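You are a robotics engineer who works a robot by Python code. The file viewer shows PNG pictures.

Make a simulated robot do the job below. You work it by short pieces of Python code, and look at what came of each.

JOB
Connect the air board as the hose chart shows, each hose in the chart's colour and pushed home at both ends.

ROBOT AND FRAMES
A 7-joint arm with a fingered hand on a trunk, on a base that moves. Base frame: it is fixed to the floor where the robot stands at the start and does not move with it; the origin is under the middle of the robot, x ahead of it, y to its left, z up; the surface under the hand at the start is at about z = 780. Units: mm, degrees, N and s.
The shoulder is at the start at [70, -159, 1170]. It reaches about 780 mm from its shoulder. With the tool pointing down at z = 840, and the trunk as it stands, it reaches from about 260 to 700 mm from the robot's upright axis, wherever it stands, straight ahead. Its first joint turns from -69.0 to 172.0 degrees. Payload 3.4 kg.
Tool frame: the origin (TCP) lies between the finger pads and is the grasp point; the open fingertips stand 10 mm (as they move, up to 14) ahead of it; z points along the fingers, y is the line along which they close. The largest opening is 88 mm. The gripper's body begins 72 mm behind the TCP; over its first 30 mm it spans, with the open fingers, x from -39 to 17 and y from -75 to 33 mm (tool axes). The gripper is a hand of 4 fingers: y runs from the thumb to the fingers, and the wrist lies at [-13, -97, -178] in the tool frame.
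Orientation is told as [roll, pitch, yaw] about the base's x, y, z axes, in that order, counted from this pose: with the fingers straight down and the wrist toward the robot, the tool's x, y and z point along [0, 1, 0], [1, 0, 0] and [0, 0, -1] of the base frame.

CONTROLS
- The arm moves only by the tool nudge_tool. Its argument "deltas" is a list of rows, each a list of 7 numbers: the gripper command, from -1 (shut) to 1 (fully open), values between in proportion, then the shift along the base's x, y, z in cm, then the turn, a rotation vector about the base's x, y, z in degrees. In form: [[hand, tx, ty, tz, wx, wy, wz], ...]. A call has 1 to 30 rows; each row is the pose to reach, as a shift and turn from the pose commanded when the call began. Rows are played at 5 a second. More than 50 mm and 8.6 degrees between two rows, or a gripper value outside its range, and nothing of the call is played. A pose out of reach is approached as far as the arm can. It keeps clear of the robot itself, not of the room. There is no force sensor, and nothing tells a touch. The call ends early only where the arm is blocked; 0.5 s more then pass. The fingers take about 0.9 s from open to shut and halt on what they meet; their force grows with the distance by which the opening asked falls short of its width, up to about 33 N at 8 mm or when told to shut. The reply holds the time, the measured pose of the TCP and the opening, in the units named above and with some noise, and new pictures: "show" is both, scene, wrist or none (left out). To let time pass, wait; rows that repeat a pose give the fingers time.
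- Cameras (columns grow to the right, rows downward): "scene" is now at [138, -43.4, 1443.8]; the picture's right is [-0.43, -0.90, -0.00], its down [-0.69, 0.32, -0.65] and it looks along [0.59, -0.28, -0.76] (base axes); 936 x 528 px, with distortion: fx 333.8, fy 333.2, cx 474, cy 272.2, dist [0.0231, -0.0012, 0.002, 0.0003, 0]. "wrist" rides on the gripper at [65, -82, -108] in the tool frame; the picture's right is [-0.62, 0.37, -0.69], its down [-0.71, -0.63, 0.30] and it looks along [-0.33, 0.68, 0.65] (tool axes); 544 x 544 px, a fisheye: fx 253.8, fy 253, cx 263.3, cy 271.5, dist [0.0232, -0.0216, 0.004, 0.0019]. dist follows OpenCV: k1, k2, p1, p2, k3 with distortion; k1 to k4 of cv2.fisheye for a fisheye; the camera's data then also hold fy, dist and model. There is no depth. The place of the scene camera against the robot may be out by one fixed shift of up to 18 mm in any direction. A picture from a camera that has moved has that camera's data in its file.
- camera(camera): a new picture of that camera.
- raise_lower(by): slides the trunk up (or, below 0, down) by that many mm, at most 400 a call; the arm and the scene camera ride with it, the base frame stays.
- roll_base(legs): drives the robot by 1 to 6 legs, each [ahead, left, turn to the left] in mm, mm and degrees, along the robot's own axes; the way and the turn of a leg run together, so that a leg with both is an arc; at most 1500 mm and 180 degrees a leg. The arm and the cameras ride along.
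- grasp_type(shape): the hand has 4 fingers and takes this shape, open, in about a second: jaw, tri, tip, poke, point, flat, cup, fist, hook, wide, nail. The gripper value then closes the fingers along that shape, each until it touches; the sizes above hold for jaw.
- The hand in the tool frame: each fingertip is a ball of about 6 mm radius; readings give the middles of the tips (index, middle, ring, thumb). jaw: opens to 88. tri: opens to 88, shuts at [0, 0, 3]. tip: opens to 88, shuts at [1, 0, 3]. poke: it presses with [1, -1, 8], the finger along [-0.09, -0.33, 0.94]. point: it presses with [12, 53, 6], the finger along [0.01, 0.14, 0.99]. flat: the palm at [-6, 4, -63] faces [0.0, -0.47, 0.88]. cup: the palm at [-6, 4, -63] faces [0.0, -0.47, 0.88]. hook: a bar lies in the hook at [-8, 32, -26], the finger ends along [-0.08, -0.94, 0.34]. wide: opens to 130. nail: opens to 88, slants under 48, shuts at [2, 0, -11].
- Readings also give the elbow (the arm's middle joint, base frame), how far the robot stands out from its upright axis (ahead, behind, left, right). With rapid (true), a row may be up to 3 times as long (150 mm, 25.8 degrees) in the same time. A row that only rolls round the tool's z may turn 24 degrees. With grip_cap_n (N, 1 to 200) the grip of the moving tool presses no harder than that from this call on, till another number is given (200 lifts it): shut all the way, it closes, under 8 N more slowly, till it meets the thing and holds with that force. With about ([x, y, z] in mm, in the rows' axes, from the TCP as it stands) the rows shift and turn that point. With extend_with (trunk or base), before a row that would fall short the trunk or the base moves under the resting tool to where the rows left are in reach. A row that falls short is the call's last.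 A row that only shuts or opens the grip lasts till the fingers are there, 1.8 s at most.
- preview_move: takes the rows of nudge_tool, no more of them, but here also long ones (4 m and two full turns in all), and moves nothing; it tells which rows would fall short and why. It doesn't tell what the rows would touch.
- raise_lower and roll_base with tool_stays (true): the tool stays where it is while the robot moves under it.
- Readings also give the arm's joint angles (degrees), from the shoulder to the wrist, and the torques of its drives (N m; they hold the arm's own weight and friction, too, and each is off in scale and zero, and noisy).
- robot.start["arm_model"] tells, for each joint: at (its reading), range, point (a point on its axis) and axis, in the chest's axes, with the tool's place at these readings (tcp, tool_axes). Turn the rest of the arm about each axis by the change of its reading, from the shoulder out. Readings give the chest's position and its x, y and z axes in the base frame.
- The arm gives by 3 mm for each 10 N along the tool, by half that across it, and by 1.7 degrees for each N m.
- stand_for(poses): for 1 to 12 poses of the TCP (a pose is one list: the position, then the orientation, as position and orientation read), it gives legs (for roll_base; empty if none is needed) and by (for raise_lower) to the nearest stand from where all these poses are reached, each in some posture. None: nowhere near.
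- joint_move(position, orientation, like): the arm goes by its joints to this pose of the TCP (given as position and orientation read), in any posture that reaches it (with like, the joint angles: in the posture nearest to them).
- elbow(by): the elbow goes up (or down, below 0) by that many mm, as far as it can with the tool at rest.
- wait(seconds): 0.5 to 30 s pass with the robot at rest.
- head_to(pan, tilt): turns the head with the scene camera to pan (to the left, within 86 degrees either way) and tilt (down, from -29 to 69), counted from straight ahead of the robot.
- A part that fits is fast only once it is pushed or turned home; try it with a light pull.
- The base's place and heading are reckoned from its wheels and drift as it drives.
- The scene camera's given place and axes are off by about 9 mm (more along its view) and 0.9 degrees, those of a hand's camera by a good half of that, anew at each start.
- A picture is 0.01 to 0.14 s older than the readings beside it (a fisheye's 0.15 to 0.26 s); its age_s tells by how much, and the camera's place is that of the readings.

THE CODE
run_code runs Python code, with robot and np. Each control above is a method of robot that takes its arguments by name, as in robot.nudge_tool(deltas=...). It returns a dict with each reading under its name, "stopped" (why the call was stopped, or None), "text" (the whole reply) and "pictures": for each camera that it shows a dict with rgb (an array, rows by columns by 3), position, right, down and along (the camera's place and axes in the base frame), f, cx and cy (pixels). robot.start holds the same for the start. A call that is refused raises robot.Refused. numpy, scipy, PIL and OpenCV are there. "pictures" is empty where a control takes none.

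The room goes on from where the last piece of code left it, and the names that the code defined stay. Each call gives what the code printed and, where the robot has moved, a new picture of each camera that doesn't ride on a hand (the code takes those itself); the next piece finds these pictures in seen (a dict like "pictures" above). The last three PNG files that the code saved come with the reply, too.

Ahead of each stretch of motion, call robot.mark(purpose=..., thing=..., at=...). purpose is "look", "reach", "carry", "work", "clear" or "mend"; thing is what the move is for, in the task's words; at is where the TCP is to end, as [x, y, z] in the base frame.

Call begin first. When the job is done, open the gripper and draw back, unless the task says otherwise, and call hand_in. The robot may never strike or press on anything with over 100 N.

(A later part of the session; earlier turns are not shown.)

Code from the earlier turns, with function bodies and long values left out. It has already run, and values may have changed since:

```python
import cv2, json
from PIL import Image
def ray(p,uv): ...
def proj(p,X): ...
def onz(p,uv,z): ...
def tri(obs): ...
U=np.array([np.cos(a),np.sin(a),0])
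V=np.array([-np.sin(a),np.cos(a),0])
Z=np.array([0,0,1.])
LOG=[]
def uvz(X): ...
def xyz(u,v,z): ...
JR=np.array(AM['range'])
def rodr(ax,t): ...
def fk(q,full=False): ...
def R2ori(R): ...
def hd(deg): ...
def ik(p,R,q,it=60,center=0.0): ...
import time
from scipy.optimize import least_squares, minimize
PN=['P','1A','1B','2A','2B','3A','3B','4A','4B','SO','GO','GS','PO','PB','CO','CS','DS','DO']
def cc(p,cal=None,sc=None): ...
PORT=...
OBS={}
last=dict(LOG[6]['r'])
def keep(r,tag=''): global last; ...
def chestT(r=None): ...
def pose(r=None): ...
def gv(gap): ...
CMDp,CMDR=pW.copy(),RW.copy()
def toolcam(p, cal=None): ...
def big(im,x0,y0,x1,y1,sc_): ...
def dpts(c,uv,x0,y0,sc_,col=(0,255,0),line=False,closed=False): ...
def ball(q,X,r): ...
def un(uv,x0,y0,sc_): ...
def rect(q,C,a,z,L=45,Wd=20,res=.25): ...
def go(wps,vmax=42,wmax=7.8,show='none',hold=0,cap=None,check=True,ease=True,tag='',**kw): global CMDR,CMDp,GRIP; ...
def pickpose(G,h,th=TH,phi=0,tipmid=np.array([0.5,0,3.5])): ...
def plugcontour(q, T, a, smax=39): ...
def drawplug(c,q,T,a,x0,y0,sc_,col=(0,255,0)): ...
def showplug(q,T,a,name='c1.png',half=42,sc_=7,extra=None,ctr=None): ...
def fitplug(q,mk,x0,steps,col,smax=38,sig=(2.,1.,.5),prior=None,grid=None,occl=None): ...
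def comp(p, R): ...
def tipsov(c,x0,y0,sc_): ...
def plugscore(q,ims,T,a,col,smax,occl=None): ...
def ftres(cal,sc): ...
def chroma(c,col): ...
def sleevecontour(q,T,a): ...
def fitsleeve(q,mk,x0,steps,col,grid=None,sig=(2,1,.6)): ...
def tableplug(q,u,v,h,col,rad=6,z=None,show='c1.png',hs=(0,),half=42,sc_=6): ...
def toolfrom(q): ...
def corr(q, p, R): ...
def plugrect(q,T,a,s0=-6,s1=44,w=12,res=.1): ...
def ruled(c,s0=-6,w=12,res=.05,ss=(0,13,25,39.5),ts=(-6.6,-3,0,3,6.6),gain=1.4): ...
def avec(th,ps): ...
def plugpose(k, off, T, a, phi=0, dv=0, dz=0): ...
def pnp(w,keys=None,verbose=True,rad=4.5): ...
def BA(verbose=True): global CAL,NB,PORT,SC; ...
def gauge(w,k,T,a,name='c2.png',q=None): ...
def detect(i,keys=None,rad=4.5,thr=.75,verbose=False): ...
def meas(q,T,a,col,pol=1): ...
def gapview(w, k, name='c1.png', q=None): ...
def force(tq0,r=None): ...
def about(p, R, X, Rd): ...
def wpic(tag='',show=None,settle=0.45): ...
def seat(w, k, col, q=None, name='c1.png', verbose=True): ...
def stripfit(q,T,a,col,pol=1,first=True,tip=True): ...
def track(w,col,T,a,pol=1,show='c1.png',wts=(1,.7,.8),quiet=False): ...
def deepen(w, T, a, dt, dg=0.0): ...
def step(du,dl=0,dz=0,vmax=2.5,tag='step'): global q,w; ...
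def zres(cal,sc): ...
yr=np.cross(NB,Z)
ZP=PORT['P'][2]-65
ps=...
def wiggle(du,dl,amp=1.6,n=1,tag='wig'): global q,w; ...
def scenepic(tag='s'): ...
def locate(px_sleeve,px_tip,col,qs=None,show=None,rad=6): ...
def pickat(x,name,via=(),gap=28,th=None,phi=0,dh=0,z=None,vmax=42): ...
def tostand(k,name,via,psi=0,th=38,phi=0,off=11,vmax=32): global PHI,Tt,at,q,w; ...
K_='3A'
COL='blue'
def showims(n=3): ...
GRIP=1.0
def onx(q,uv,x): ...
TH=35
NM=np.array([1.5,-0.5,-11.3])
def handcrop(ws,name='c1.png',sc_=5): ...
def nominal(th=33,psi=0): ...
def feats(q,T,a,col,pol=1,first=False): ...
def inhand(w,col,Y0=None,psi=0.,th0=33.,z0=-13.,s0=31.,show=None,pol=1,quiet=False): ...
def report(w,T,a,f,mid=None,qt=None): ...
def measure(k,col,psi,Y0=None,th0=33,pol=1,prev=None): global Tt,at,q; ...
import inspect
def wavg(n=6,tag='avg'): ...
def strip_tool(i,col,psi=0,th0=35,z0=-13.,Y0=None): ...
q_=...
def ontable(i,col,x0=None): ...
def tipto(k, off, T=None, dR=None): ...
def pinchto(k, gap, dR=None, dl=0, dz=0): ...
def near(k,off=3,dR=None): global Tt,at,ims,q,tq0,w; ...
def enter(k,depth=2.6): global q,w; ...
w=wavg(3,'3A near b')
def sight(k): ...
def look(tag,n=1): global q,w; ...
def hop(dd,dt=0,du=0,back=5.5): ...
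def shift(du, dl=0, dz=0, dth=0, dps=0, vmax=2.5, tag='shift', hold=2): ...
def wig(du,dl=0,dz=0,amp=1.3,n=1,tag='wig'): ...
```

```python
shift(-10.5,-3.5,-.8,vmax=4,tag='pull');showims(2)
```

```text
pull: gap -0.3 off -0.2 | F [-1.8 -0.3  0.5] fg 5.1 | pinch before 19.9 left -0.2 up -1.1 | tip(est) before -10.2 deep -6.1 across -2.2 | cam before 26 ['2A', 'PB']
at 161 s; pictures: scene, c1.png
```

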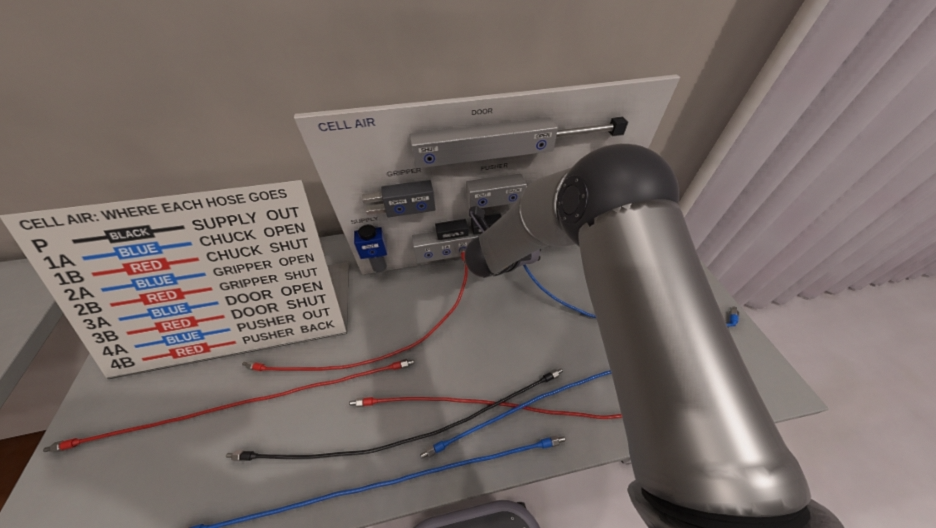

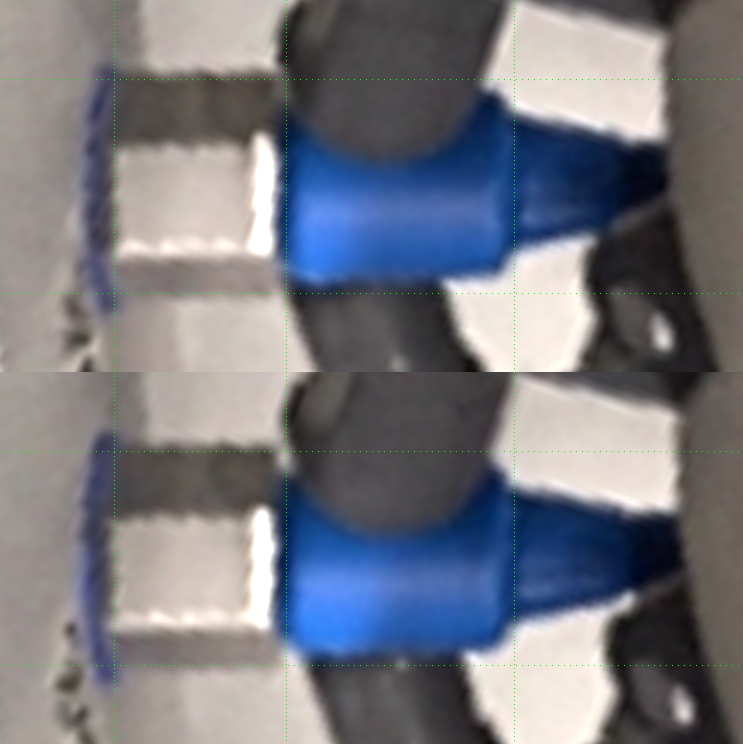

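```python
from scipy.ndimage import gaussian_filter as gfl
GEO=dict(rs=3.2,cs=.5,s1=12.,ap=6.7,ch=.8,s2=24.,rv=6.6,cv=.8,s3=40.,sg=.62,k=.5)
def parts(G,rho):
    out=[]
    def prism(n,r,a0,a1,c0,c1,ph):
        t=ph+2*np.pi*np.arange(n)/n;c,s=np.cos(t),np.sin(t);z0=np.zeros(n);k=2**-.5
        N=[np.c_[z0,c,s],np.c_[-k+z0,k*c,k*s],np.c_[k+z0,k*c,k*s],[[-1,0,0],[1,0,0]]]
        d=[r+z0,k*(r-c0-a0)+z0,k*(r-c1+a1)+z0,[-a0,a1]]
        return np.vstack(N).astype(np.float32),np.concatenate(d).astype(np.float32),n
    return [prism(20,G['rs'],0,G['s1']+1,G['cs'],.01,0),prism(6,G['ap'],G['s1'],G['s2'],G['ch'],G['ch'],rho),prism(16,G['rv'],G['s2']-1,G['s3'],.01,G['cv'],0),prism(8,4.4,G['s3']-1,G['s3']+12,.01,.01,0)]
class PF:
    def __init__(S,qt,T,a,smin=-3,SS=4,full=True):
        S.q=qt;S.T=T.copy();S.a=a.copy();d=T-20*a-qt['position'];d-=a*(a@d);S.d=d/np.linalg.norm(d);S.n=np.cross(a,S.d)
        cs=proj(qt,np.array([T-s*a+t*S.n for s in(smin-2,46) for t in(-12,12)]));x0,y0=np.floor(cs.min(0)).astype(int);x1,y1=np.ceil(cs.max(0)).astype(int)
        S.box=(x0,y0,x1,y1);S.im=qt['rgb'][y0:y1,x0:x1].astype(np.float32);H,W=S.im.shape[:2];S.H,S.W=H,W
        yy,xx=np.mgrid[y0:y1,x0:x1];r=ray(qt,np.c_[xx.ravel(),yy.ravel()].astype(float));r=np.asarray(r)
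        X=qt['position']+r*(((T-qt['position'])@S.d)/(r@S.d))[:,None];S.s=(-(X-T)@a).reshape(H,W);S.t=((X-T)@S.n).reshape(H,W)
        S.m=((S.s>smin)&(S.s<11)&(abs(S.t)<5.5))|((S.s>=9)&(S.s<=23)&(abs(S.t)<10))|((S.s>23)&(S.s<25.2)&(abs(S.t)<7)&(S.t<4.5))|((S.s>23)&(S.s<28)&(S.t<0)&(S.t>-5))
        if full: S.m|=(S.s>23)&(S.s<42.5)&(S.t<-1)&(S.t>-8.5)
        sel=cv2.dilate(S.m.astype(np.uint8),np.ones((7,7)))>0;S.pi=np.flatnonzero(sel);rr=r.reshape(H,W,3);gy,gx=np.gradient(rr,axis=(0,1))
        n=SS*SS;rs=np.random.RandomState(0);o=np.c_[(np.arange(n)+.5)/n,(np.arange(n)*.618)%1][None]+rs.rand(len(S.pi),1,2);o=o%1-.5
        S.r=(r[S.pi][:,None]+o[...,:1]*gx.reshape(-1,3)[S.pi][:,None]+o[...,1:]*gy.reshape(-1,3)[S.pi][:,None]).reshape(-1,3).astype(np.float32);S.ns=n
        S.pid=np.repeat(S.pi,n)
        ks=np.arange(smin-1,47,4.5);hat=lambda x,c,h:np.maximum(0,1-abs(x-c)/h)
        S.bg=np.array([hat(S.s,c,4.5)*hat(S.t,e,8) for c in ks for e in(-8,0,8)],np.float32);S.wt=np.ones(S.m.sum())
    def pose(S,x):
        # x: shift along, across, deep (at s=20), turn in the picture, lean of the tip away from the camera (deg), roll (deg)
        a=S.a+np.tan(np.radians(x[3]))*S.n+np.tan(np.radians(x[4]))*S.d;a/=np.linalg.norm(a);C=S.T-20*S.a;v=C-S.q['position'];v/=np.linalg.norm(v)
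        return C+x[0]*S.a+x[1]*S.n+x[2]*v+20*a,a
    def masks(S,x,G):
        T,a=S.pose(x);n=S.n-a*(a@S.n);n/=np.linalg.norm(n);B=np.array([-a,np.cross(a,n),n],np.float32);B[1]*=-np.sign(B[1]@S.d)
        o=B@(S.q['position']-T).astype(np.float32);r=S.r@B.T;best=np.full(len(r),1e9,np.float32);idx=np.zeros(len(r),int);base=1
        for j,(N,d,nn) in enumerate(parts(G,np.radians(x[5]))):
            den=r@N.T;tt=(d-N@o)/np.where(abs(den)<1e-7,1e-7,den);en=np.where(den<0,tt,-1e9);k=en.argmax(1);t0=en[np.arange(len(r)),k];t1=np.where(den>0,tt,1e9).min(1)
            h=(t0<t1)&(t0<best)
            if nn>6: k=np.where((k>=nn)&(k<3*nn),nn+(k-nn)//4,k)
            best=np.where(h,t0,best);idx=np.where(h,base+k,idx);base+=len(N)
        M=np.bincount(idx*(S.H*S.W)+S.pid,minlength=base*S.H*S.W).reshape(base,S.H,S.W).astype(np.float32)/S.ns
        return M
    def res(S,x,G=None,ret=False):
        G=G or GEO;M=S.masks(x,G);use=np.flatnonzero(M[1:].sum((1,2))>.05)+1;F=M[use]
        big_=F.sum((1,2))>25;sc=np.array([(f*S.s).sum()/f.sum() for f in F[big_]])
        A=np.concatenate([F,F[big_]*(S.s[None]-sc[:,None,None])/12,S.bg*M[0]])
        A1=gfl(A,(0,G['sg'],G['sg']));A=(1+G['k'])*A1-G['k']*gfl(A1,(0,1.2,1.2))
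        Am=A[:,S.m].T*S.wt[:,None];mu=S.im[S.m].mean(0);Y=(S.im[S.m]-mu)*S.wt[:,None]
        c=np.linalg.solve(Am.T@Am+.004*np.eye(len(A)),Am.T@Y);e=Y-Am@c
        if ret: return np.tensordot(A,c,(0,0))+mu,e
        return np.c_[e.mean(1),.3*(e[:,0]-e[:,1]),.3*(e[:,2]-e[:,1])].ravel()
    def fit(S,x,it=7,free=range(6),G=None):
        x=np.array(x,float);h=np.array([.08,.08,.8,.3,1.,2.]);free=list(free);pr=np.array([.01,.01,3,.1,.2,.05])
        for i in range(it):
            if i in(2,4):
                S.wt[:]=1;e=np.abs(S.res(x,G,True)[1].mean(1));S.wt=1/np.sqrt(1+(e/9)**2)
            e=S.res(x,G);J=np.array([(S.res(x+h*np.eye(6)[j],G)-S.res(x-h*np.eye(6)[j],G))/(2*h[j]) for j in free]).T
            H=J.T@J+np.diag(pr[free]**2);dx=-np.linalg.solve(H,J.T@e);best=(e@e,x)
            for f in(1.,2.,.4):
                y=x.copy();y[free]+=f*np.clip(dx,-6*h[free],6*h[free]);e2=S.res(y,G)
                if e2@e2<best[0]: best=(e2@e2,y)
            x=best[1]
        S.x=x;S.cost=np.sqrt(best[0]/S.m.sum());S.sd=np.sqrt(np.diag(np.linalg.inv(H)))*S.cost*2;return x
    def show(S,x,G=None,sc_=7):
        m=S.res(x,G,True)[0];a=np.where(S.m[...,None],m,S.im*.5);d=np.where(S.m[...,None],128+3*(S.im-m),0)
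        return np.hstack([cv2.resize(np.clip(z,0,255).astype(np.uint8),None,fx=sc_,fy=sc_,interpolation=cv2.INTER_NEAREST) for z in(S.im*1.4,a*1.4,d)])
t0=time.time()
T94,a94=inhand(LOG[94],'blue',psi=-2)
P=PF(toolcam(LOG[94]),T94,a94);x=P.fit([0,0,0,0,0,0]);print(x,P.cost,P.sd,time.time()-t0)
Image.fromarray(P.show(x,sc_=6)).save('c1.png')
```

```text
T [29.89 -3.54  4.5 ] th 31.2 psi -2.0 grip s 31.3 above 1.2 | t [-0.05  0.15 -0.1 ] r [3.55 7.95] v [3.94 2.91] | total 39.72  junction 1.92  view -0.3
[ -0.2   0.4  -0.8  -1.2  -7.6 -12.7] 4.977592398527541 [0.  0.  0.3 0.1 0.5 0.4] 10.607249736785889
at 161 s; pictures: c1.png
```

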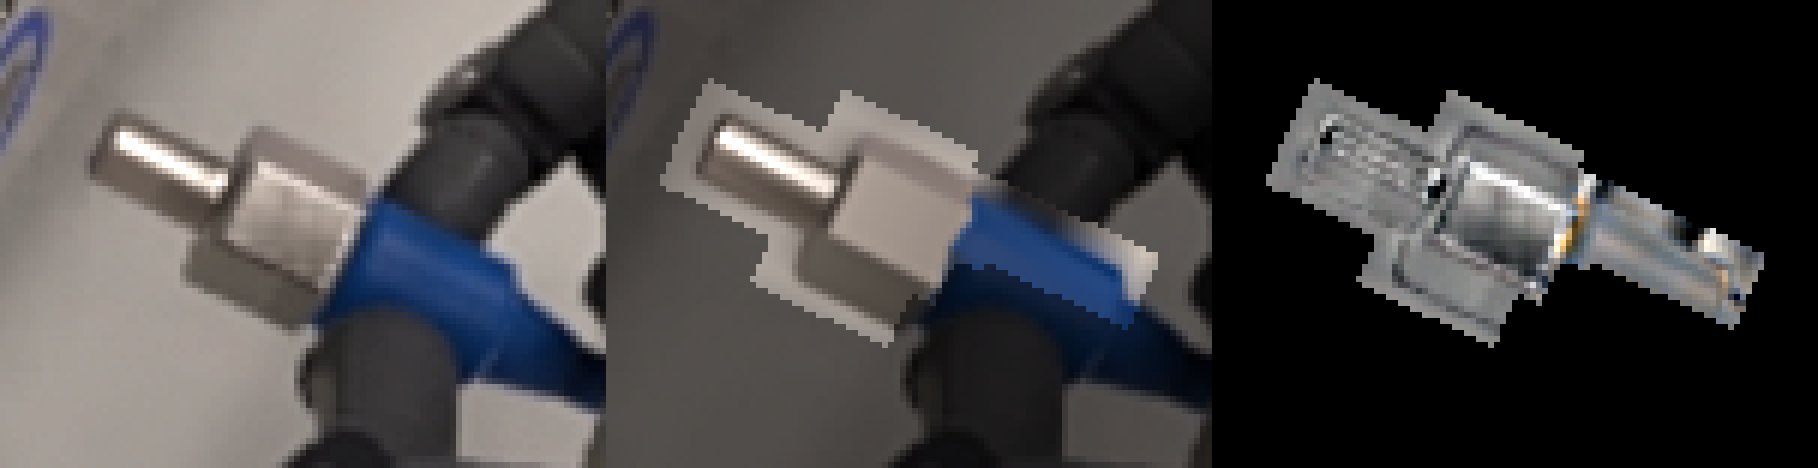

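```python
def parts(G,rho):
    def prism(n,r,a0,a1,c0,c1,ph,bev=0):
        t=ph+2*np.pi*np.arange(n)/n;c,s=np.cos(t),np.sin(t);z0=np.zeros(n);k=2**-.5
        N=[np.c_[z0,c,s],np.c_[-k+z0,k*c,k*s],np.c_[k+z0,k*c,k*s],[[-1,0,0],[1,0,0]]]
        d=[r+z0,k*(r-c0-a0)+z0,k*(r-c1+a1)+z0,[-a0,a1]]
        if bev: N.append(np.c_[z0,np.cos(t+np.pi/n),np.sin(t+np.pi/n)]);d.append(r/np.cos(np.pi/n)-bev+z0)
        return np.vstack(N).astype(np.float32),np.concatenate(d).astype(np.float32),n
    return [prism(20,G['rs'],0,G['s1']+1,G['cs'],.01,0),prism(6,G['ap'],G['s1'],G['s2'],G['ch'],G['ch2'],rho,G['bev']),prism(16,G['rv'],G['s2']-1,G['s3'],.01,G['cv'],0),prism(8,4.4,G['s3']-1,G['s3']+12,.01,.01,0)]
def _res(S,x,G=None,ret=False):
    G=G or GEO;M=S.masks(x,G);use=np.flatnonzero(M[1:].sum((1,2))>.05)+1;F=M[use]
    ar=F.sum((1,2));big_=ar>8;Fb=F[big_];sc=(Fb*S.s).sum((1,2))/ar[big_];tc=(Fb*S.t).sum((1,2))/ar[big_];ds=(S.s[None]-sc[:,None,None])/8;dt=(S.t[None]-tc[:,None,None])/6;b2=ar[big_]>45
    A=np.concatenate([F,Fb*ds,(Fb*ds*ds)[b2],(Fb*dt)[b2],(Fb*dt*ds)[b2],S.bg*M[0]])
    A1=gfl(A,(0,G['sg'],G['sg']));A=(1+G['k'])*A1-G['k']*gfl(A1,(0,1.1,1.1))
    Am=A[:,S.m].T*S.wt[:,None];mu=S.im[S.m].mean(0);Y=(S.im[S.m]-mu)*S.wt[:,None]
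    c=np.linalg.solve(Am.T@Am+.004*np.eye(len(A)),Am.T@Y);e=Y-Am@c
    if ret: return np.tensordot(A,c,(0,0))+mu,e
    return np.c_[e.mean(1),.2*(e[:,0]-e[:,1]),.2*(e[:,2]-e[:,1])].ravel()
PF.res=_res
GEO.update(ch2=.8,bev=.2,ap=7.0,rs=3.3,sg=.55)
T90,a90=inhand(LOG[90],'blue',psi=-2)
Ps=[PF(toolcam(LOG[94]),T94,a94),PF(toolcam(LOG[90]),T90,a90)];xs=[np.array([-.2,.4,-2.5,-1.2,-8,-12.]),np.array([0,0,-2,0,-4,-5.])]
keys=['rs','cs','s1','ap','ch','ch2','s2','rv','cv','s3','bev','sg','k'];t0=time.time()
for it in range(3):
    xs[0]=Ps[0].fit(xs[0],5,free=[0,1,3,4,5]);xs[1]=Ps[1].fit(xs[1],5)
    def rg(g): G=dict(zip(keys,g));return np.concatenate([P.res(x,G) for P,x in zip(Ps,xs)])
    g=np.array([GEO[k] for k in keys])
    for j in range(2):
        e=rg(g);J=np.array([(rg(g+.05*v)-rg(g-.05*v))/.1 for v in np.eye(len(g))]).T;dg=-np.linalg.solve(J.T@J+400*np.eye(len(g)),J.T@e);g=np.maximum(g+np.clip(dg,-.25,.25),.06)
    GEO=dict(zip(keys,g));print({k:round(v,2) for k,v in GEO.items()},xs,[P.cost for P in Ps],time.time()-t0)
Image.fromarray(np.vstack([P.show(x,sc_=6)[:440,:1750] for P,x in zip(Ps,xs)])).save('c1.png')
```

```text
T [29.84 -3.55  4.9 ] th 31.0 psi -2.0 grip s 31.4 above 0.7 | t [-0.1   0.15  0.  ] r [3.5  8.05] v [2.74 3.13] | total 40.25  junction 1.68  view -0.3
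{'rs': np.float64(3.33), 'cs': np.float64(0.68), 's1': np.float64(11.79), 'ap': np.float64(7.08), 'ch': np.float64(1.03), 'ch2': np.float64(0.77), 's2': np.float64(23.98), 'rv': np.float64(6.5), 'cv': np.float64(0.89), 's3': np.float64(40.11), 'bev': np.float64(0.19), 'sg': np.float64(0.77), 'k': np.float64(1.0)} [array([ -0.1,   0.3,  -2.5,  -0.9, -11.2, -11.8]), array([-0.1, -0.1,  0.2, -0.1, -8.1, -3.3])] [np.float64(4.1384481103815425), np.float64(4.319593156342485)] 25.133954763412476
{'rs': np.float64(3.33), 'cs': np.float64(0.79), 's1': np.float64(11.69), 'ap': np.float64(7.11), 'ch': np.float64(1.14), 'ch2': np.float64(0.9), 's2': np.float64(24.12), 'rv': np.float64(6.44), 'cv': np.float64(1.15), 's3': np.float64(40.38), 'bev': np.float64(0.18), 'sg': np.float64(0.89), 'k': np.float64(1.5)} [array([ -0.1,   0.3,  -2.5,  -0.8, -11.9, -12. ]), array([-0.1, -0. , -0.1, -0.2, -7.7, -3.6])] [np.float64(3.868636433147362), np.float64(4.0323010154718535)] 53.19763374328613
{'rs': np.float64(3.35), 'cs': np.float64(0.82), 's1': np.float64(11.65), 'ap': np.float64(7.12), 'ch': np.float64(1.19), 'ch2': np.float64(0.82), 's2': np.float64(24.06), 'rv': np.float64(6.43), 'cv': np.float64(1.34), 's3': np.float64(40.58), 'bev': np.float64(0.18), 'sg': np.float64(0.95), 'k': np.float64(1.85)} [array([ -0.1,   0.3,  -2.5,  -0.8, -12.2, -12.1]), array([-0.1, -0. , -0.4, -0.2, -7.8, -3.9])] [np.float64(3.7878560727832773), np.float64(3.970941848579991)] 79.18615770339966
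at 161 s; pictures: c1.png
```

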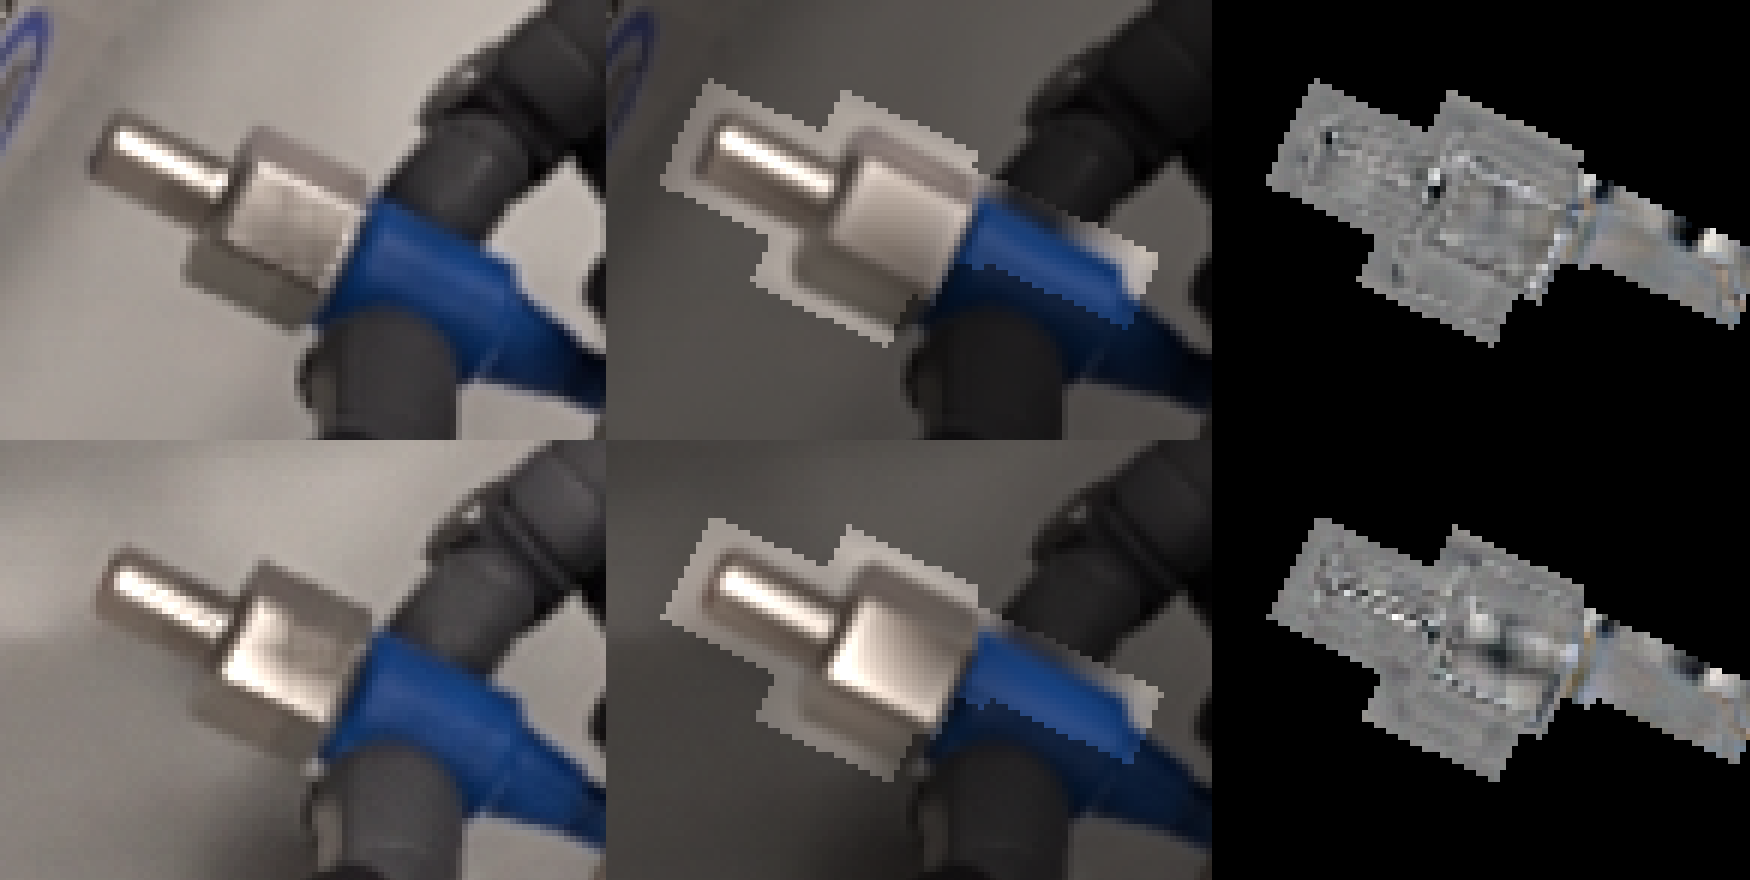

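```python
GEO.update(rs=3.32,cs=.7,s1=11.8,ap=7.08,ch=.95,ch2=.8,s2=24.,rv=6.5,cv=.9,s3=40.2,bev=.19,sg=.8,k=1.15)
print([(i,p['tag']) for i,p in enumerate(LOG) if p['cam']=='wrist' and i>94])
def inport(i,k,col,rho=-10):
    q_=pnp(LOG[i],verbose=False);g,o=seat(LOG[i],k,col,q_,name=None,verbose=False);T=PORT[k]+(12.3-g)*NB
    P=PF(q_,T,NB.copy(),smin=12.3-g+2);x=P.fit([0,0,0,0,0,rho],6);print(i,LOG[i]['tag'],'gap %.1f'%g,x,'%.2f'%P.cost);return P,x
ids=[i for i,p in enumerate(LOG) if p['cam']=='wrist' and i>94]
R_=[]
for i in ids:
    if any(s in LOG[i]['tag'] for s in('hop 1.8','straighten','pitch','wig','bottom','pull')): R_.append(inport(i,'3A','blue'))
for i in (94,96):
    T_,a_=inhand(LOG[i],'blue',psi=-2,quiet=True);P=PF(toolcam(LOG[i]),T_,a_);x=P.fit([0,0,0,0,0,-10]);print(i,x,P.cost,P.pose(x))
```

```text
[(95, '3A near'), (96, '3A near b'), (98, '3A enter'), (99, '3A before hop'), (100, '3A hop 1.8'), (101, '3A straighten'), (102, '3A pitch'), (103, '3A wig'), (104, '3A wig'), (105, '3A bottom'), (106, '3A pull')]
100 3A hop 1.8 gap 10.1 [ 0.4  0.3 -0.9  0.2 -9.7 -6.3] 4.45
101 3A straighten gap 8.1 [-0.5 -0.3  2.3  1.2  6.  -6.3] 3.67
102 3A pitch gap 5.7 [-0.7 -0.2  2.6 -0.3  2.5 -5.1] 4.27
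103 3A wig gap 4.1 [-0.5 -0.   4.   0.5  1.6 -5. ] 4.35
104 3A wig gap 0.1 [ 0.1  0.2  2.7 -0.7 -1.8 -7.9] 4.75
105 3A bottom gap -0.1 [-0.1  0.   0.5 -0.3 -0.2 -8.6] 4.58
106 3A pull gap -0.3 [-0.  -0.   0.4 -0.5 -2.4 -6. ] 4.44
94 [ -0.    0.2  -0.   -0.6 -10.7 -12.4] 3.9471948598499624 (array([31. , -5.9,  1.8]), array([ 0.9, -0.1,  0.4]))
96 [  0.    0.2  -0.3  -0.2 -10.5 -12.5] 3.9179986431175613 (array([31.1, -6. ,  1.6]), array([ 0.9, -0.1,  0.4]))
at 161 s; pictures: none, as the robot has not moved
```

```python
shift(-2.5,-.5,0,vmax=4,tag='pull');showims(2)
qs=scenepic();x3=locate((396.5,364.5),(413,361.5),'red',qs,show='c2.png')
print(uvz(onz(qs,[(370,354),(380,351),(390,349),(400,346),(410,342),(420,337)],785)))
```

```text
pull: gap -0.2 off -0.3 | F [-6.8 -0.7  2.1] fg 4.7 | pinch before 21.0 left -0.8 up -1.3 | tip(est) before -9.1 deep -5.5 across -2.4 | cam before 27 ['2A', '2B', 'PB']
plug [584.4  36.  -87.5] 0.4
[[619.5  87.  785. ]
 [621.9  67.9 785. ]
 [622.1  48.7 785. ]
 [624.5  29.1 785. ]
 [629.1   9.2 785. ]
 [636.  -11.3 785. ]]
at 162 s; pictures: scene, c1.png, c2.png
```

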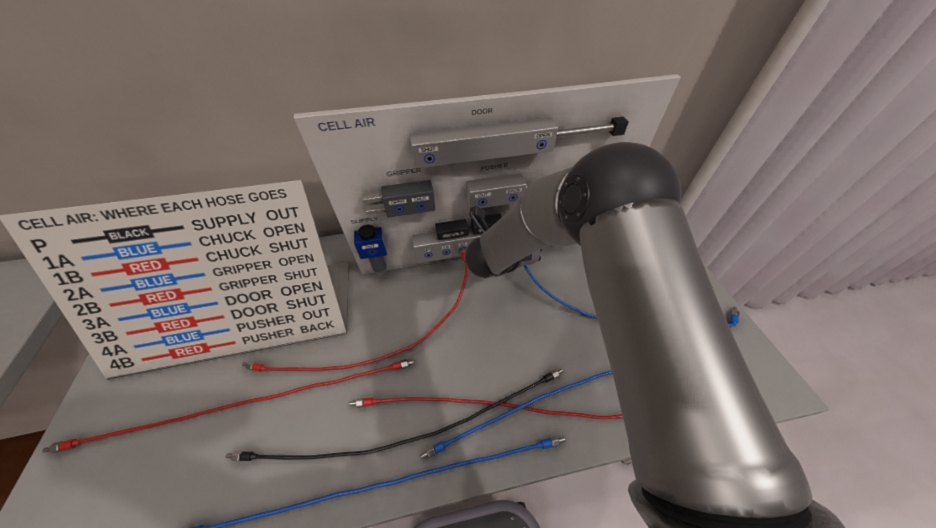

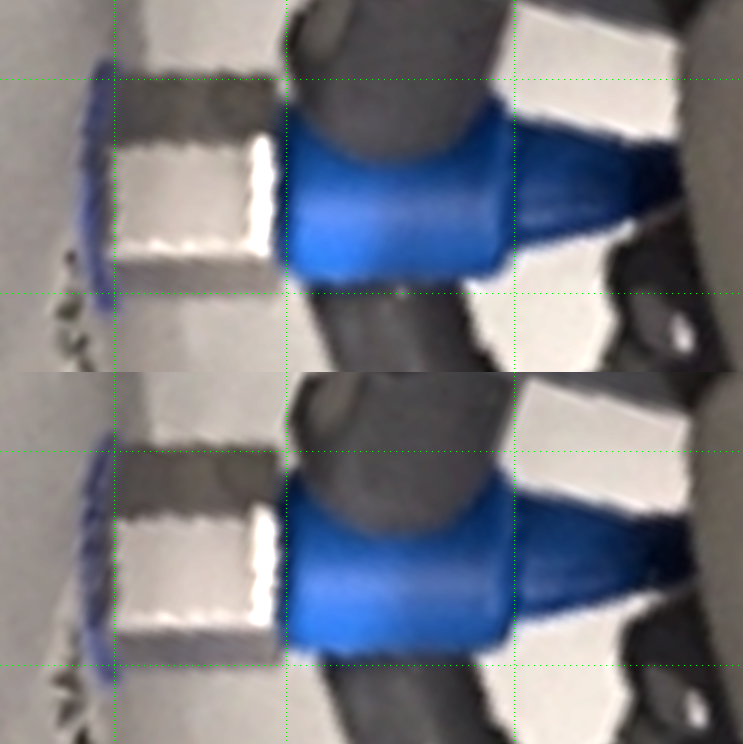

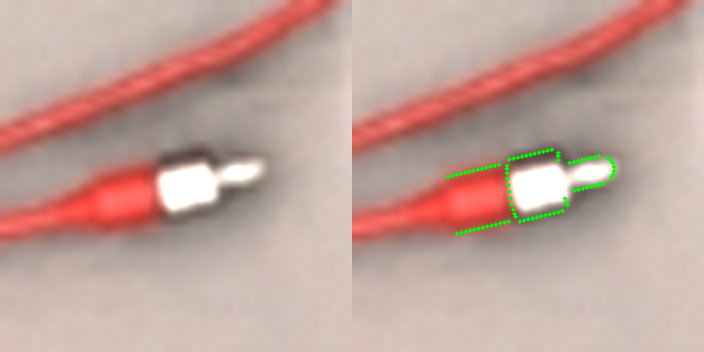

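```python
DONE={'1B':'r2','3A':'b1'}
def release(unload=2.5,gap=24):
    robot.mark(purpose='clear',thing='%s plug in %s'%(COL,K_),at=list(CMDp-45*CMDR[:,2]))
    go([(CMDp+unload*NB,CMDR,gv(gap))],hold=2)
    return [(CMDp-16*CMDR[:,2],CMDR),(CMDp-42*CMDR[:,2]+8*Z,CMDR)]
def pickat(x,name,via=(),gap=25,th=None,phi=0,dh=0,z=None,vmax=42,close=True,back=1.5):
    pg,Rg=pickpose(xyz(x[0],x[1],(z or ZP)-1.0)-back*hd(x[2]),x[2]+dh,th or TH,phi,tipmid=NM)
    robot.mark(purpose='reach',thing=name,at=list(pg))
    go(list(via)+[(pg+45*Z-12*hd(x[2]),Rg,gv(gap)),(pg+12*Z,Rg,gv(gap))],vmax=vmax)
    go([(pg,Rg)],vmax=7,hold=1);print('lag',uvz(np.array(last['position'])-CMDp))
    if close:
        go([(pg,Rg,-1)],hold=2,cap=8);print('gripped',last['finger_gap'],last['fingertips'][0],last['fingertips'][3])
    return wpic('grip '+name,settle=0)
via=release()
pm,Rm=pickpose(xyz(660,-90,900),-45,TH,0,tipmid=NM)
w=pickat(x3,'red hose for 2B, first plug',via+[(pm,Rm)]);handcrop([w]);print(last['clock'])
```

```text
PREVIEW would fall short: row 11, 12, 13, 14 (row 11: joint 2, 6 at its end (1 is at the shoulder); short by 24.0 mm and 5.0 degrees; no clear posture reaches the last pose from here; it does with the base 100.0 mm ahead and 0.0 to the left; it does with the tool turned by [-6.0, -24.0, 17.0] degrees about the base axes; with extend_with the robot looks for a place from which the rows are in reach)
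fingertips at the last pose, as now bent (base frame): [[554.0, -121.0, 799.0], [580.0, -102.0, 818.0], [586.0, -90.0, 813.0], [590.0, -129.0, 799.0]]
Traceback (most recent call last):
  File "code107", line 16, in <module>
    w=pickat(x3,'red hose for 2B, first plug',via+[(pm,Rm)]);handcrop([w]);print(last['clock'])
  File "code107", line 9, in pickat
    go(list(via)+[(pg+45*Z-12*hd(x[2]),Rg,gv(gap)),(pg+12*Z,Rg,gv(gap))],vmax=vmax)
    ~~^^^^^^^^^^^^^^^^^^^^^^^^^^^^^^^^^^^^^^^^^^^^^^^^^^^^^^^^^^^^^^^^^^^^^^^^^^^^^
  File "code18", line 12, in go
    if 'every row is in reach' not in t: print('PREVIEW',t);raise RuntimeError('not in reach')
                                                            ^^^^^^^^^^^^^^^^^^^^^^^^^^^^^^^^^^
RuntimeError: not in reach
at 163 s; pictures: scene
```

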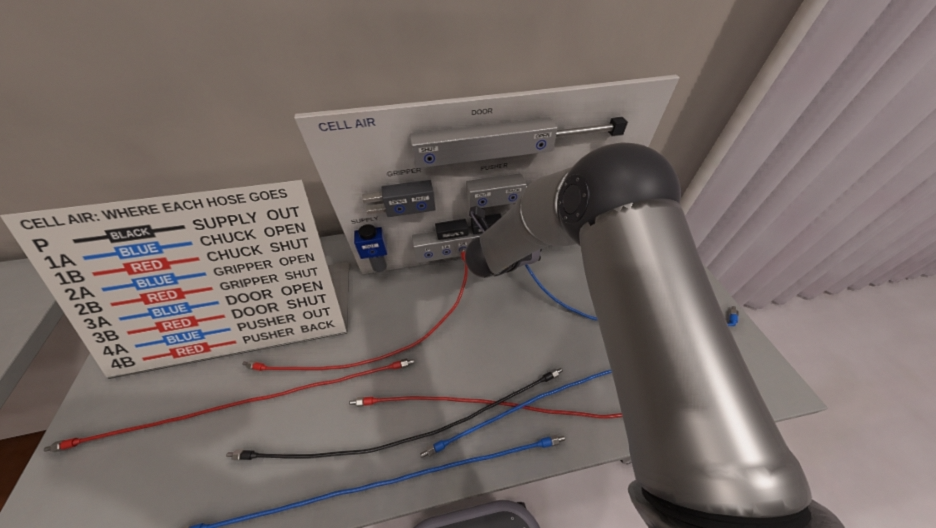

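```python
print(last['stands out'],last['joint angles'],last['robot x, y, heading'],last['trunk travel left (down, up)'])
print([j['range'] for j in robot.start['arm_model']['joints']] if 'joints' in robot.start['arm_model'] else robot.start['arm_model'])
pg,Rg=pickpose(xyz(x3[0],x3[1],ZP-1.0),x3[2],TH,0,tipmid=NM)
T_,a_=nominal(33,4);p2,R2=plugpose('2B',0,T_,a_,0)
print(robot.stand_for(poses=[list(pg)+list(R2ori(Rg)),list(p2)+list(R2ori(R2))])['text'])
```

```text
[620.0, 234.0, 263.0, 259.0] [116.3, 4.4, 14.0, 88.5, 76.1, 52.6, 12.5] [148.3, -82.9, -16.1] [-733.0, 107.0]
{'at': [169.61, -1.28, -76.49, 116.31, 53.22, -63.81, -100.9], 'range': [[-66.0, 170.0], [-23.0, 147.0], [-147.0, 147.0], [2.0, 144.0], [-164.0, 164.0], [-115.0, 115.0], [-172.0, 172.0]], 'point': [[70.1, -90.5, 0.4], [70.1, -157.2, 0.5], [85.3, -155.2, 83.0], [127.3, -178.3, 275.0], [147.0, -272.5, 257.5], [172.7, -447.8, 167.4], [205.8, -447.9, 123.5]], 'axis': [[0.0, -1.0, 0.0014], [0.9836, -0.0002, -0.1805], [0.1804, 0.0237, 0.9833], [0.9554, 0.2332, -0.1809], [0.1295, -0.882, -0.4532], [-0.7845, 0.1884, -0.5908], [0.6013, -0.0016, -0.799]], 'slides': [False, False, False, False, False, False, False], 'tcp': [269.5, -435.6, -10.5], 'tool_axes': [[0.0004, 1.0, -0.0017], [1.0, -0.0004, -0.0006], [-0.0006, -0.0017, -1.0]]}
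legs: [[150.0, 75.0, 0.0]]
by: 0.0
at 163 s; pictures: scene
```

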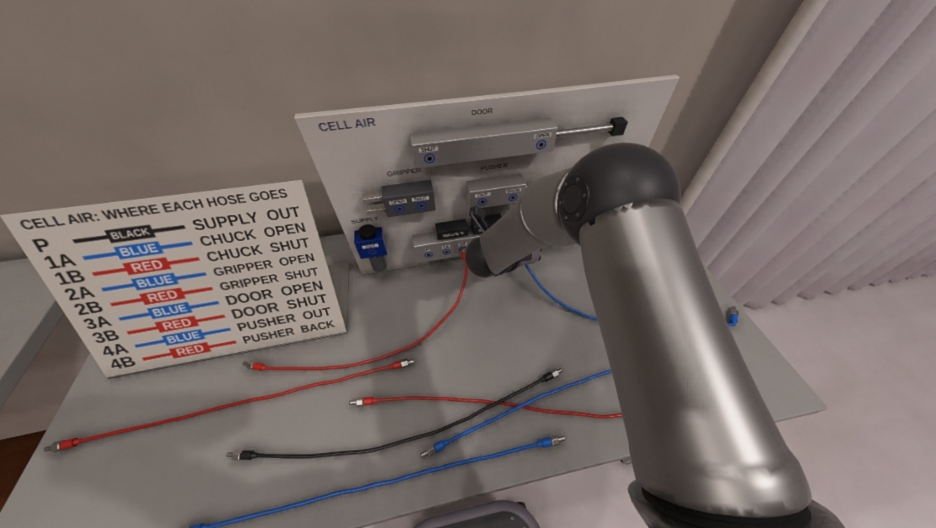

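```python
def ikb(p,R,b=(0,0,0,0),q0=None,center=.3):
    # IK as if the base were shifted by (du,dv), turned by dh, trunk dz
    Rc,tc=chestT();o=np.r_[last['robot x, y, heading'][:2],0];Rz=rodr(Z,np.radians(b[2]));Rc=Rz@Rc;tc=o+Rz@(tc-o)+b[0]*U+b[1]*V+b[3]*Z
    q_,e=ik(Rc.T@(p-tc),Rc.T@R,last['joint angles'] if q0 is None else q0,70,center)
    return q_,e
def margin(q_,e): m=np.minimum(q_-JR[:,0],JR[:,1]-q_);return ('%3.0f/j%d'%(m.min(),m.argmin()+1)) if e<2 else 'X%4.0f '%e
def pk(u,v,h): return pickpose(xyz(u,v,ZP-1),h,35,0,tipmid=NM)
def pt(k,phi=0,th=36,off=-12): return plugpose(k,off,*nominal(th,0),phi)
tasks={'r3R':pk(584,36,-88),'kR':pk(510,-250,-70),'b2L':pk(430,-30,105),'r4L':pk(540,85,85),'b3R':pk(400,-205,-90),'r2f':pk(610,290,85),'b1f':pk(570,-580,-70),'P':pt('P'),'SO':pt('SO',30),'2B':pt('2B'),'4B':pt('4B'),'GO':pt('GO'),'CS':pt('CS'),'DS':pt('DS'),'DO':pt('DO')}
print('                    '+' '.join('%6s'%k for k in tasks))
for b in [(0,0,0,0),(0,0,0,100),(0,0,0,-80),(0,120,0,0),(0,200,0,0),(50,120,0,0),(0,0,20,0),(0,100,15,0),(60,0,0,0)]:
    print('%-20s'%str(b)+' '.join(margin(*ikb(*t,b)) for t in tasks.values()))
```

```text
r3R     kR    b2L    r4L    b3R    r2f    b1f      P     SO     2B     4B     GO     CS     DS     DO
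(0, 0, 0, 0)        X 144   36/j6   1/j4  24/j4  25/j4   6/j2  47/j6  20/j2  21/j2  35/j2  43/j2  16/j2  34/j1  26/j2  34/j1
(0, 0, 0, 100)      X 116   36/j2  21/j4  37/j2  41/j2 X  22   44/j4  17/j2  18/j2  33/j2  41/j2  15/j2  46/j2  25/j2  40/j1
(0, 0, 0, -80)      X  65   30/j4 X 154   14/j4  16/j4   8/j2  46/j6  21/j2  22/j2  38/j2  41/j1  16/j2  32/j1  24/j6  30/j1
(0, 120, 0, 0)       11/j6  37/j4   4/j4  12/j4  22/j4  28/j2  21/j4  32/j2  38/j2  42/j2  49/j2  32/j2  40/j1  34/j1  34/j1
(0, 200, 0, 0)       18/j6  41/j4  12/j4  11/j4  26/j4  36/j2 X  86   39/j2  48/j2  44/j2  52/j2  41/j1  44/j4  34/j1  32/j1
(50, 120, 0, 0)      17/j6  26/j4 X  13    5/j4  13/j4  28/j2  50/j4  32/j2  40/j2  42/j4  47/j1  34/j2  35/j1  29/j1  27/j1
(0, 0, 20, 0)        11/j6  26/j4 X  51   13/j4  14/j4  27/j2  48/j1  34/j2  43/j2  42/j4  42/j1  34/j2  35/j1  25/j1   8/j1
(0, 100, 15, 0)      18/j6  28/j4   0/j4   6/j4  15/j4  35/j2  44/j4  39/j2  47/j4  45/j4  47/j1  35/j1  32/j1  24/j1  12/j1
(60, 0, 0, 0)         4/j2  26/j4 X  52   16/j4  15/j4   8/j2  55/j1  20/j2  24/j2  35/j2  40/j4  18/j2  24/j1  27/j6  28/j1
at 163 s; pictures: none, as the robot has not moved
```

```python
def roll(legs,**kw):
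    global CMDp,CMDR
    b0=np.array(last['robot x, y, heading']);r=keep(robot.roll_base(legs=legs,**kw),'roll');b1=np.array(last['robot x, y, heading'])
    if not kw.get('tool_stays'):
        Rz=rodr(Z,np.radians(b1[2]-b0[2]));CMDp=np.r_[b1[:2],0]+Rz@(CMDp-np.r_[b0[:2],0]);CMDR=Rz@CMDR
    print('rolled to',b1,uvz(np.r_[b1[:2],0]),'stopped',r['stopped'],'cmd-meas',CMDp-np.array(last['position']))
def restand(rad=9,keys=None):
    global PORT,NB,yr
    for it in range(2):
        qs=scenepic();i=qs['id'];detect(i,keys or [k for k in PN if k not in DONE],rad=rad if it==0 else 3);ks=[k for (j,k) in OBS if j==i]
        X=np.array([PORT[k] for k in ks]);uv=np.array([OBS[(i,k)] for k in ks]);c=PORT['2B'].copy()
        f=lambda x,X:c+(X-c)@rodr(Z,np.radians(x[2])).T+np.r_[x[:2],0]
        o=least_squares(lambda x:np.r_[(proj(qs,f(x,X))-uv).ravel()/.15,x/[15,15,1]],np.zeros(3),loss='soft_l1')
        PORT={k:f(o.x,v) for k,v in PORT.items()};NB=rodr(Z,np.radians(o.x[2]))@NB;yr=np.cross(NB,Z)
        with np.printoptions(precision=2): print('restand',ks,uvz(np.r_[o.x[:2],0])[:2],o.x[2],'rms %.2f'%(np.sqrt((o.fun[:-3]**2).mean())*.15))
    return qs
pm,Rm=pickpose(xyz(680,-215,915),-25,TH,0,tipmid=NM)
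go(via+[(pm,Rm)])
robot.mark(purpose='reach',thing='red hose for 2B, first plug',at=list(pg))
roll([[0,140,0]])
qs=restand();print(last['clock'])
x3=tableplug(qs,*x3,'red',hs=(-5,0,5),show='c2.png',half=22,sc_=8,rad=8);print(x3);x3=x3[0]
```

```text
rolled to [180.6  53.3 -16.2] [158.9 101.    0. ] stopped None cmd-meas [-8.8  0.8  0.1]
restand ['2A', '2B', '3B'] [-0.34 -0.27] 0.19506693504644923 rms 0.02
restand ['2A', '2B', '3B'] [ 0.01 -0.03] 0.014153245608395959 rms 0.01
166.2
(array([583.7,  34.9, -87.5]), np.float64(0.43))
at 166 s; pictures: scene, c2.png
```

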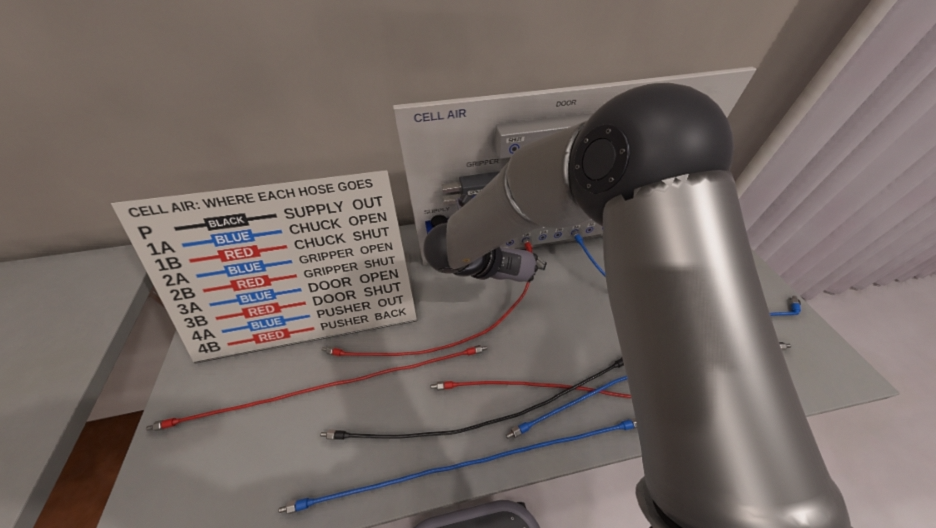

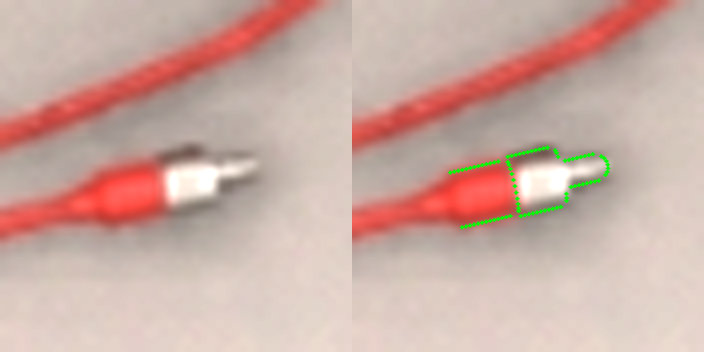

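```python
for i in (106,107,108,109,110,len(LOG)-1):
    r=LOG[i]['r'];print(i,LOG[i]['tag'],r['robot x, y, heading'],r['chest position'],r['position'],r['clock'],LOG[i]['position'] if LOG[i]['cam']=='scene' else '')
print(CMDp,last['position'],R2ori(CMDR),last['orientation'],last['chest axes'])
t=robot.preview_move(deltas=[[GRIP,0,0,0,0,0,0]]);print(t['text'])
print(last['fingertips'])
```

```text
106 3A pull [148.6, -82.9, -16.1] [146.5, -83.8, 1109.5] [680.2, -451.9, 840.1] 161.1 
107 3A pull [148.5, -82.9, -16.1] [148.5, -83.2, 1110.7] [678.2, -451.1, 840.7] 161.8 
108 s [148.5, -82.9, -16.1] [148.5, -83.2, 1110.7] [678.2, -451.1, 840.7] 161.8 [ 279.6 -142.6 1379. ]
109 roll [180.6, 53.3, -16.2] [184.3, 52.8, 1110.1] [638.5, -263.3, 904.8] 166.2 [ 316.3   -5.6 1379.3]
110 s [180.6, 53.3, -16.2] [184.3, 52.8, 1110.1] [638.5, -263.3, 904.8] 166.2 [ 316.3   -5.6 1379.3]
111 s [180.6, 53.3, -16.2] [184.3, 52.8, 1110.1] [638.5, -263.3, 904.8] 166.2 [ 316.3   -5.6 1379.3]
[ 629.7 -262.5  904.9] [638.5, -263.3, 904.8] [  35.     0.  -131.1] [35.0, 0.1, -130.9] [[0.9607, -0.2778, -0.0008], [0.2778, 0.9607, 0.0001], [0.0007, -0.0003, 1.0]]
every row is in reach
fingertips at the last pose, as now bent (base frame): [[623.0, -273.0, 915.0], [618.0, -242.0, 933.0], [608.0, -229.0, 931.0], [647.0, -245.0, 915.0]]
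[[1.5, 17.9, -10.8], [-6.6, -2.8, -40.5], [-20.8, -5.5, -47.4], [2.9, -18.8, -11.0]]
at 166 s; pictures: scene
```

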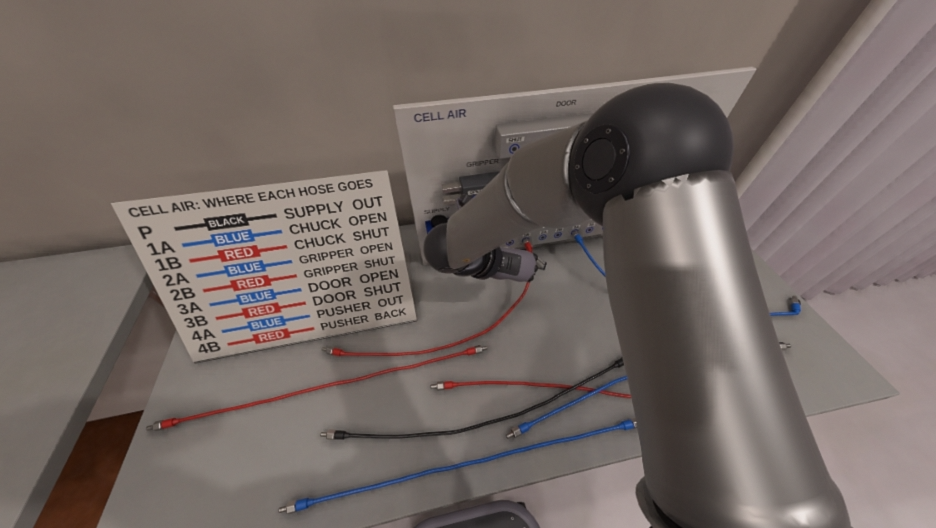

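```python
import re,ast
def cmdfrompreview():
    out=[];ft=np.array(last['fingertips']);rs=np.random.RandomState(1)
    for j in range(6):
        d=rs.rand(3)*.1;t=robot.preview_move(deltas=[[GRIP,*d,0,0,0]])['text'];F=np.array(ast.literal_eval(t.split('(base frame): ')[1].split('\n')[0]))
        out.append((F-ft@CMDR.T).mean(0)-d*10)
    return np.mean(out,0)
print(cmdfrompreview(),last['position'],CMDp)
Rc,tc=chestT();print(tc+Rc@fk(np.array(last['joint angles']))[0])
```

```text
[ 637.8 -262.6  904.2] [638.5, -263.3, 904.8] [ 629.7 -262.5  904.9]
[ 638.  -261.6  905.5]
at 166 s; pictures: scene
```

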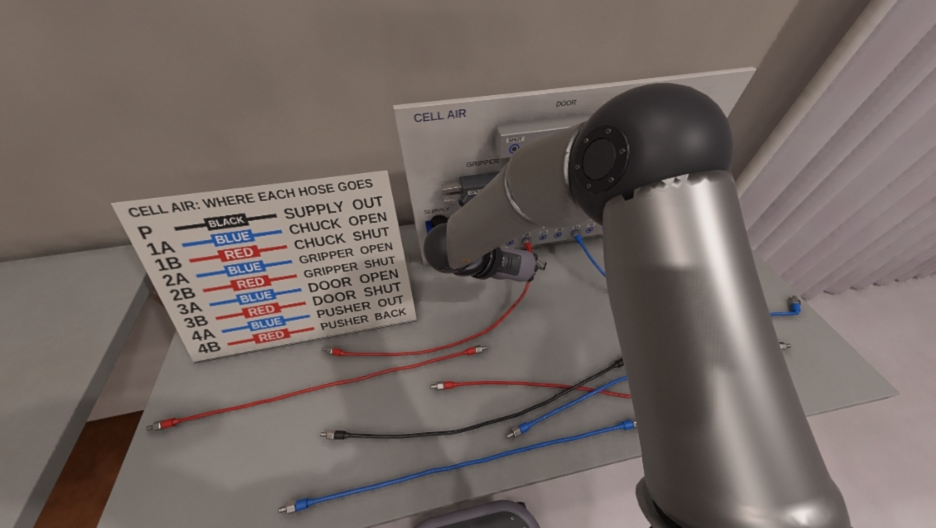

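```python
CMDp=(cmdfrompreview()*2+np.array(last['position']))/3;CMDR=pose()[1]
_roll=roll
def roll(legs,**kw):
    global CMDp,CMDR
    _roll(legs,**kw);CMDR=pose()[1];CMDp=(cmdfrompreview()*2+np.array(last['position']))/3
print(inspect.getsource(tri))
qa=cc(LOG[108]);qb=qs
CH=[tri([qa,qb],[a,b]) for a,b in [((302,180),(387,171)),((346,332),(416,320)),((108,378),(193,362))]]
print(CH)
pg,Rg=pickpose(xyz(x3[0],x3[1],ZP-1.0),x3[2],TH,0,tipmid=NM)
q_,e=ikb(pg,Rg);Rc,tc=chestT();ps=fk(q_,True)[2];print(q_,e);print(uvz(ps@Rc.T+tc));print('cam',uvz(pg+Rg@[65,-82,-108]))
```

```text
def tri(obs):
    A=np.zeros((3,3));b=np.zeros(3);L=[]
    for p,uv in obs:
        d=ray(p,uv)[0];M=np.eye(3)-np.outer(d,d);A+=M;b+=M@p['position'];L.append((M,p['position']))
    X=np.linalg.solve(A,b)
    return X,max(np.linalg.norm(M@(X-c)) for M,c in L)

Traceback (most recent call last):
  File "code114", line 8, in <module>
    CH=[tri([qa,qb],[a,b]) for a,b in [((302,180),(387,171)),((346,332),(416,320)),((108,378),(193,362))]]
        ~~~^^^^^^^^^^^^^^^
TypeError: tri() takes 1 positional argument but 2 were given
at 166 s; pictures: scene
```

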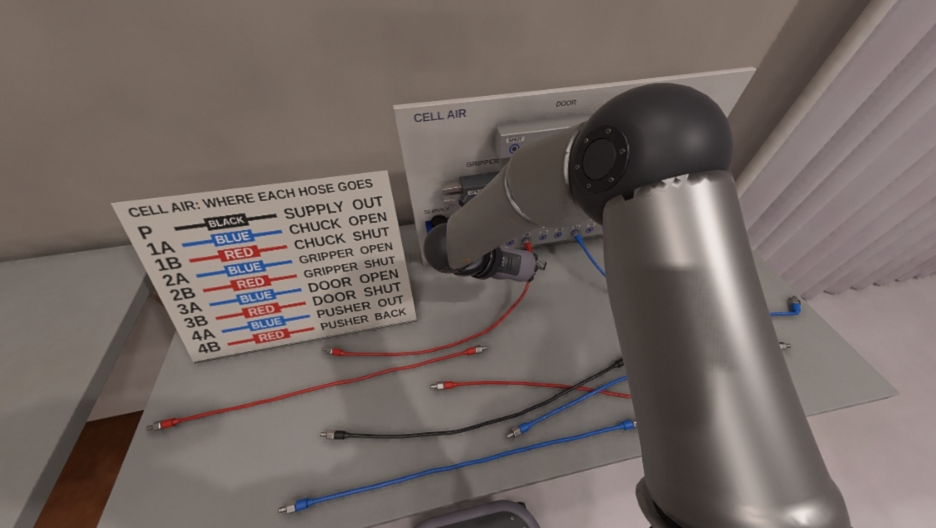

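```python
CH=[tri([(qa,a),(qb,b)]) for a,b in [((302,180),(387,171)),((346,332),(416,320)),((108,378),(193,362))]]
for X,e in CH: print(uvz(X),e)
print(uvz(onz(qb,[(416,320),(193,362)],782)))
pg,Rg=pickpose(xyz(x3[0],x3[1],ZP-1.0),x3[2],TH,0,tipmid=NM)
q_,e=ikb(pg,Rg);Rc,tc=chestT();ps=fk(q_,True)[2];print(q_,e);print(uvz(ps@Rc.T+tc));print('cam',uvz(pg+Rg@[65,-82,-108]),'wrist',uvz(pg+Rg@[-13,-97,-178]))
ps=fk(np.array(last['joint angles']),True)[2]@Rc.T+tc;print(uvz(ps));print(proj(qb,ps[4:]),np.linalg.norm(ps[5]-qb['position']))
```

```text
[ 831.5  135.2 1042.2] 0.8621114879627965
[678.5 134.8 782.3] 0.9480368544230804
[681.3 566.7 770.1] 0.3007270927437927
[[677.6 134.8 782. ]
 [673.7 557.3 782. ]]
[ 87.4  -0.1  49.3  59.9 121.8 102.1  61. ] 0.002545879448936871
[[ 232.5   10.9 1110.4]
 [ 232.4  -55.8 1110.5]
 [ 316.2  -55.9 1106.6]
 [ 511.   -34.5 1079.1]
 [ 580.7   15.9 1032.4]
 [ 675.4  146.   915.8]
 [ 643.4  119.4  879.8]]
cam [665.   41.9 903.1] wrist [675.5 146.5 915.7]
[[ 232.5   10.9 1110.4]
 [ 232.4  -55.8 1110.5]
 [ 298.1  -59.7 1162.5]
 [ 468.2  -57.4 1263.7]
 [ 534.9  -19.6 1202.9]
 [ 624.    59.5 1043.9]
 [ 633.    18.9 1007.9]]
[[536.7 186.7]
 [447.  248.2]
 [474.  255.9]] 473.5971412003021
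at 166 s; pictures: none, as the robot has not moved
```

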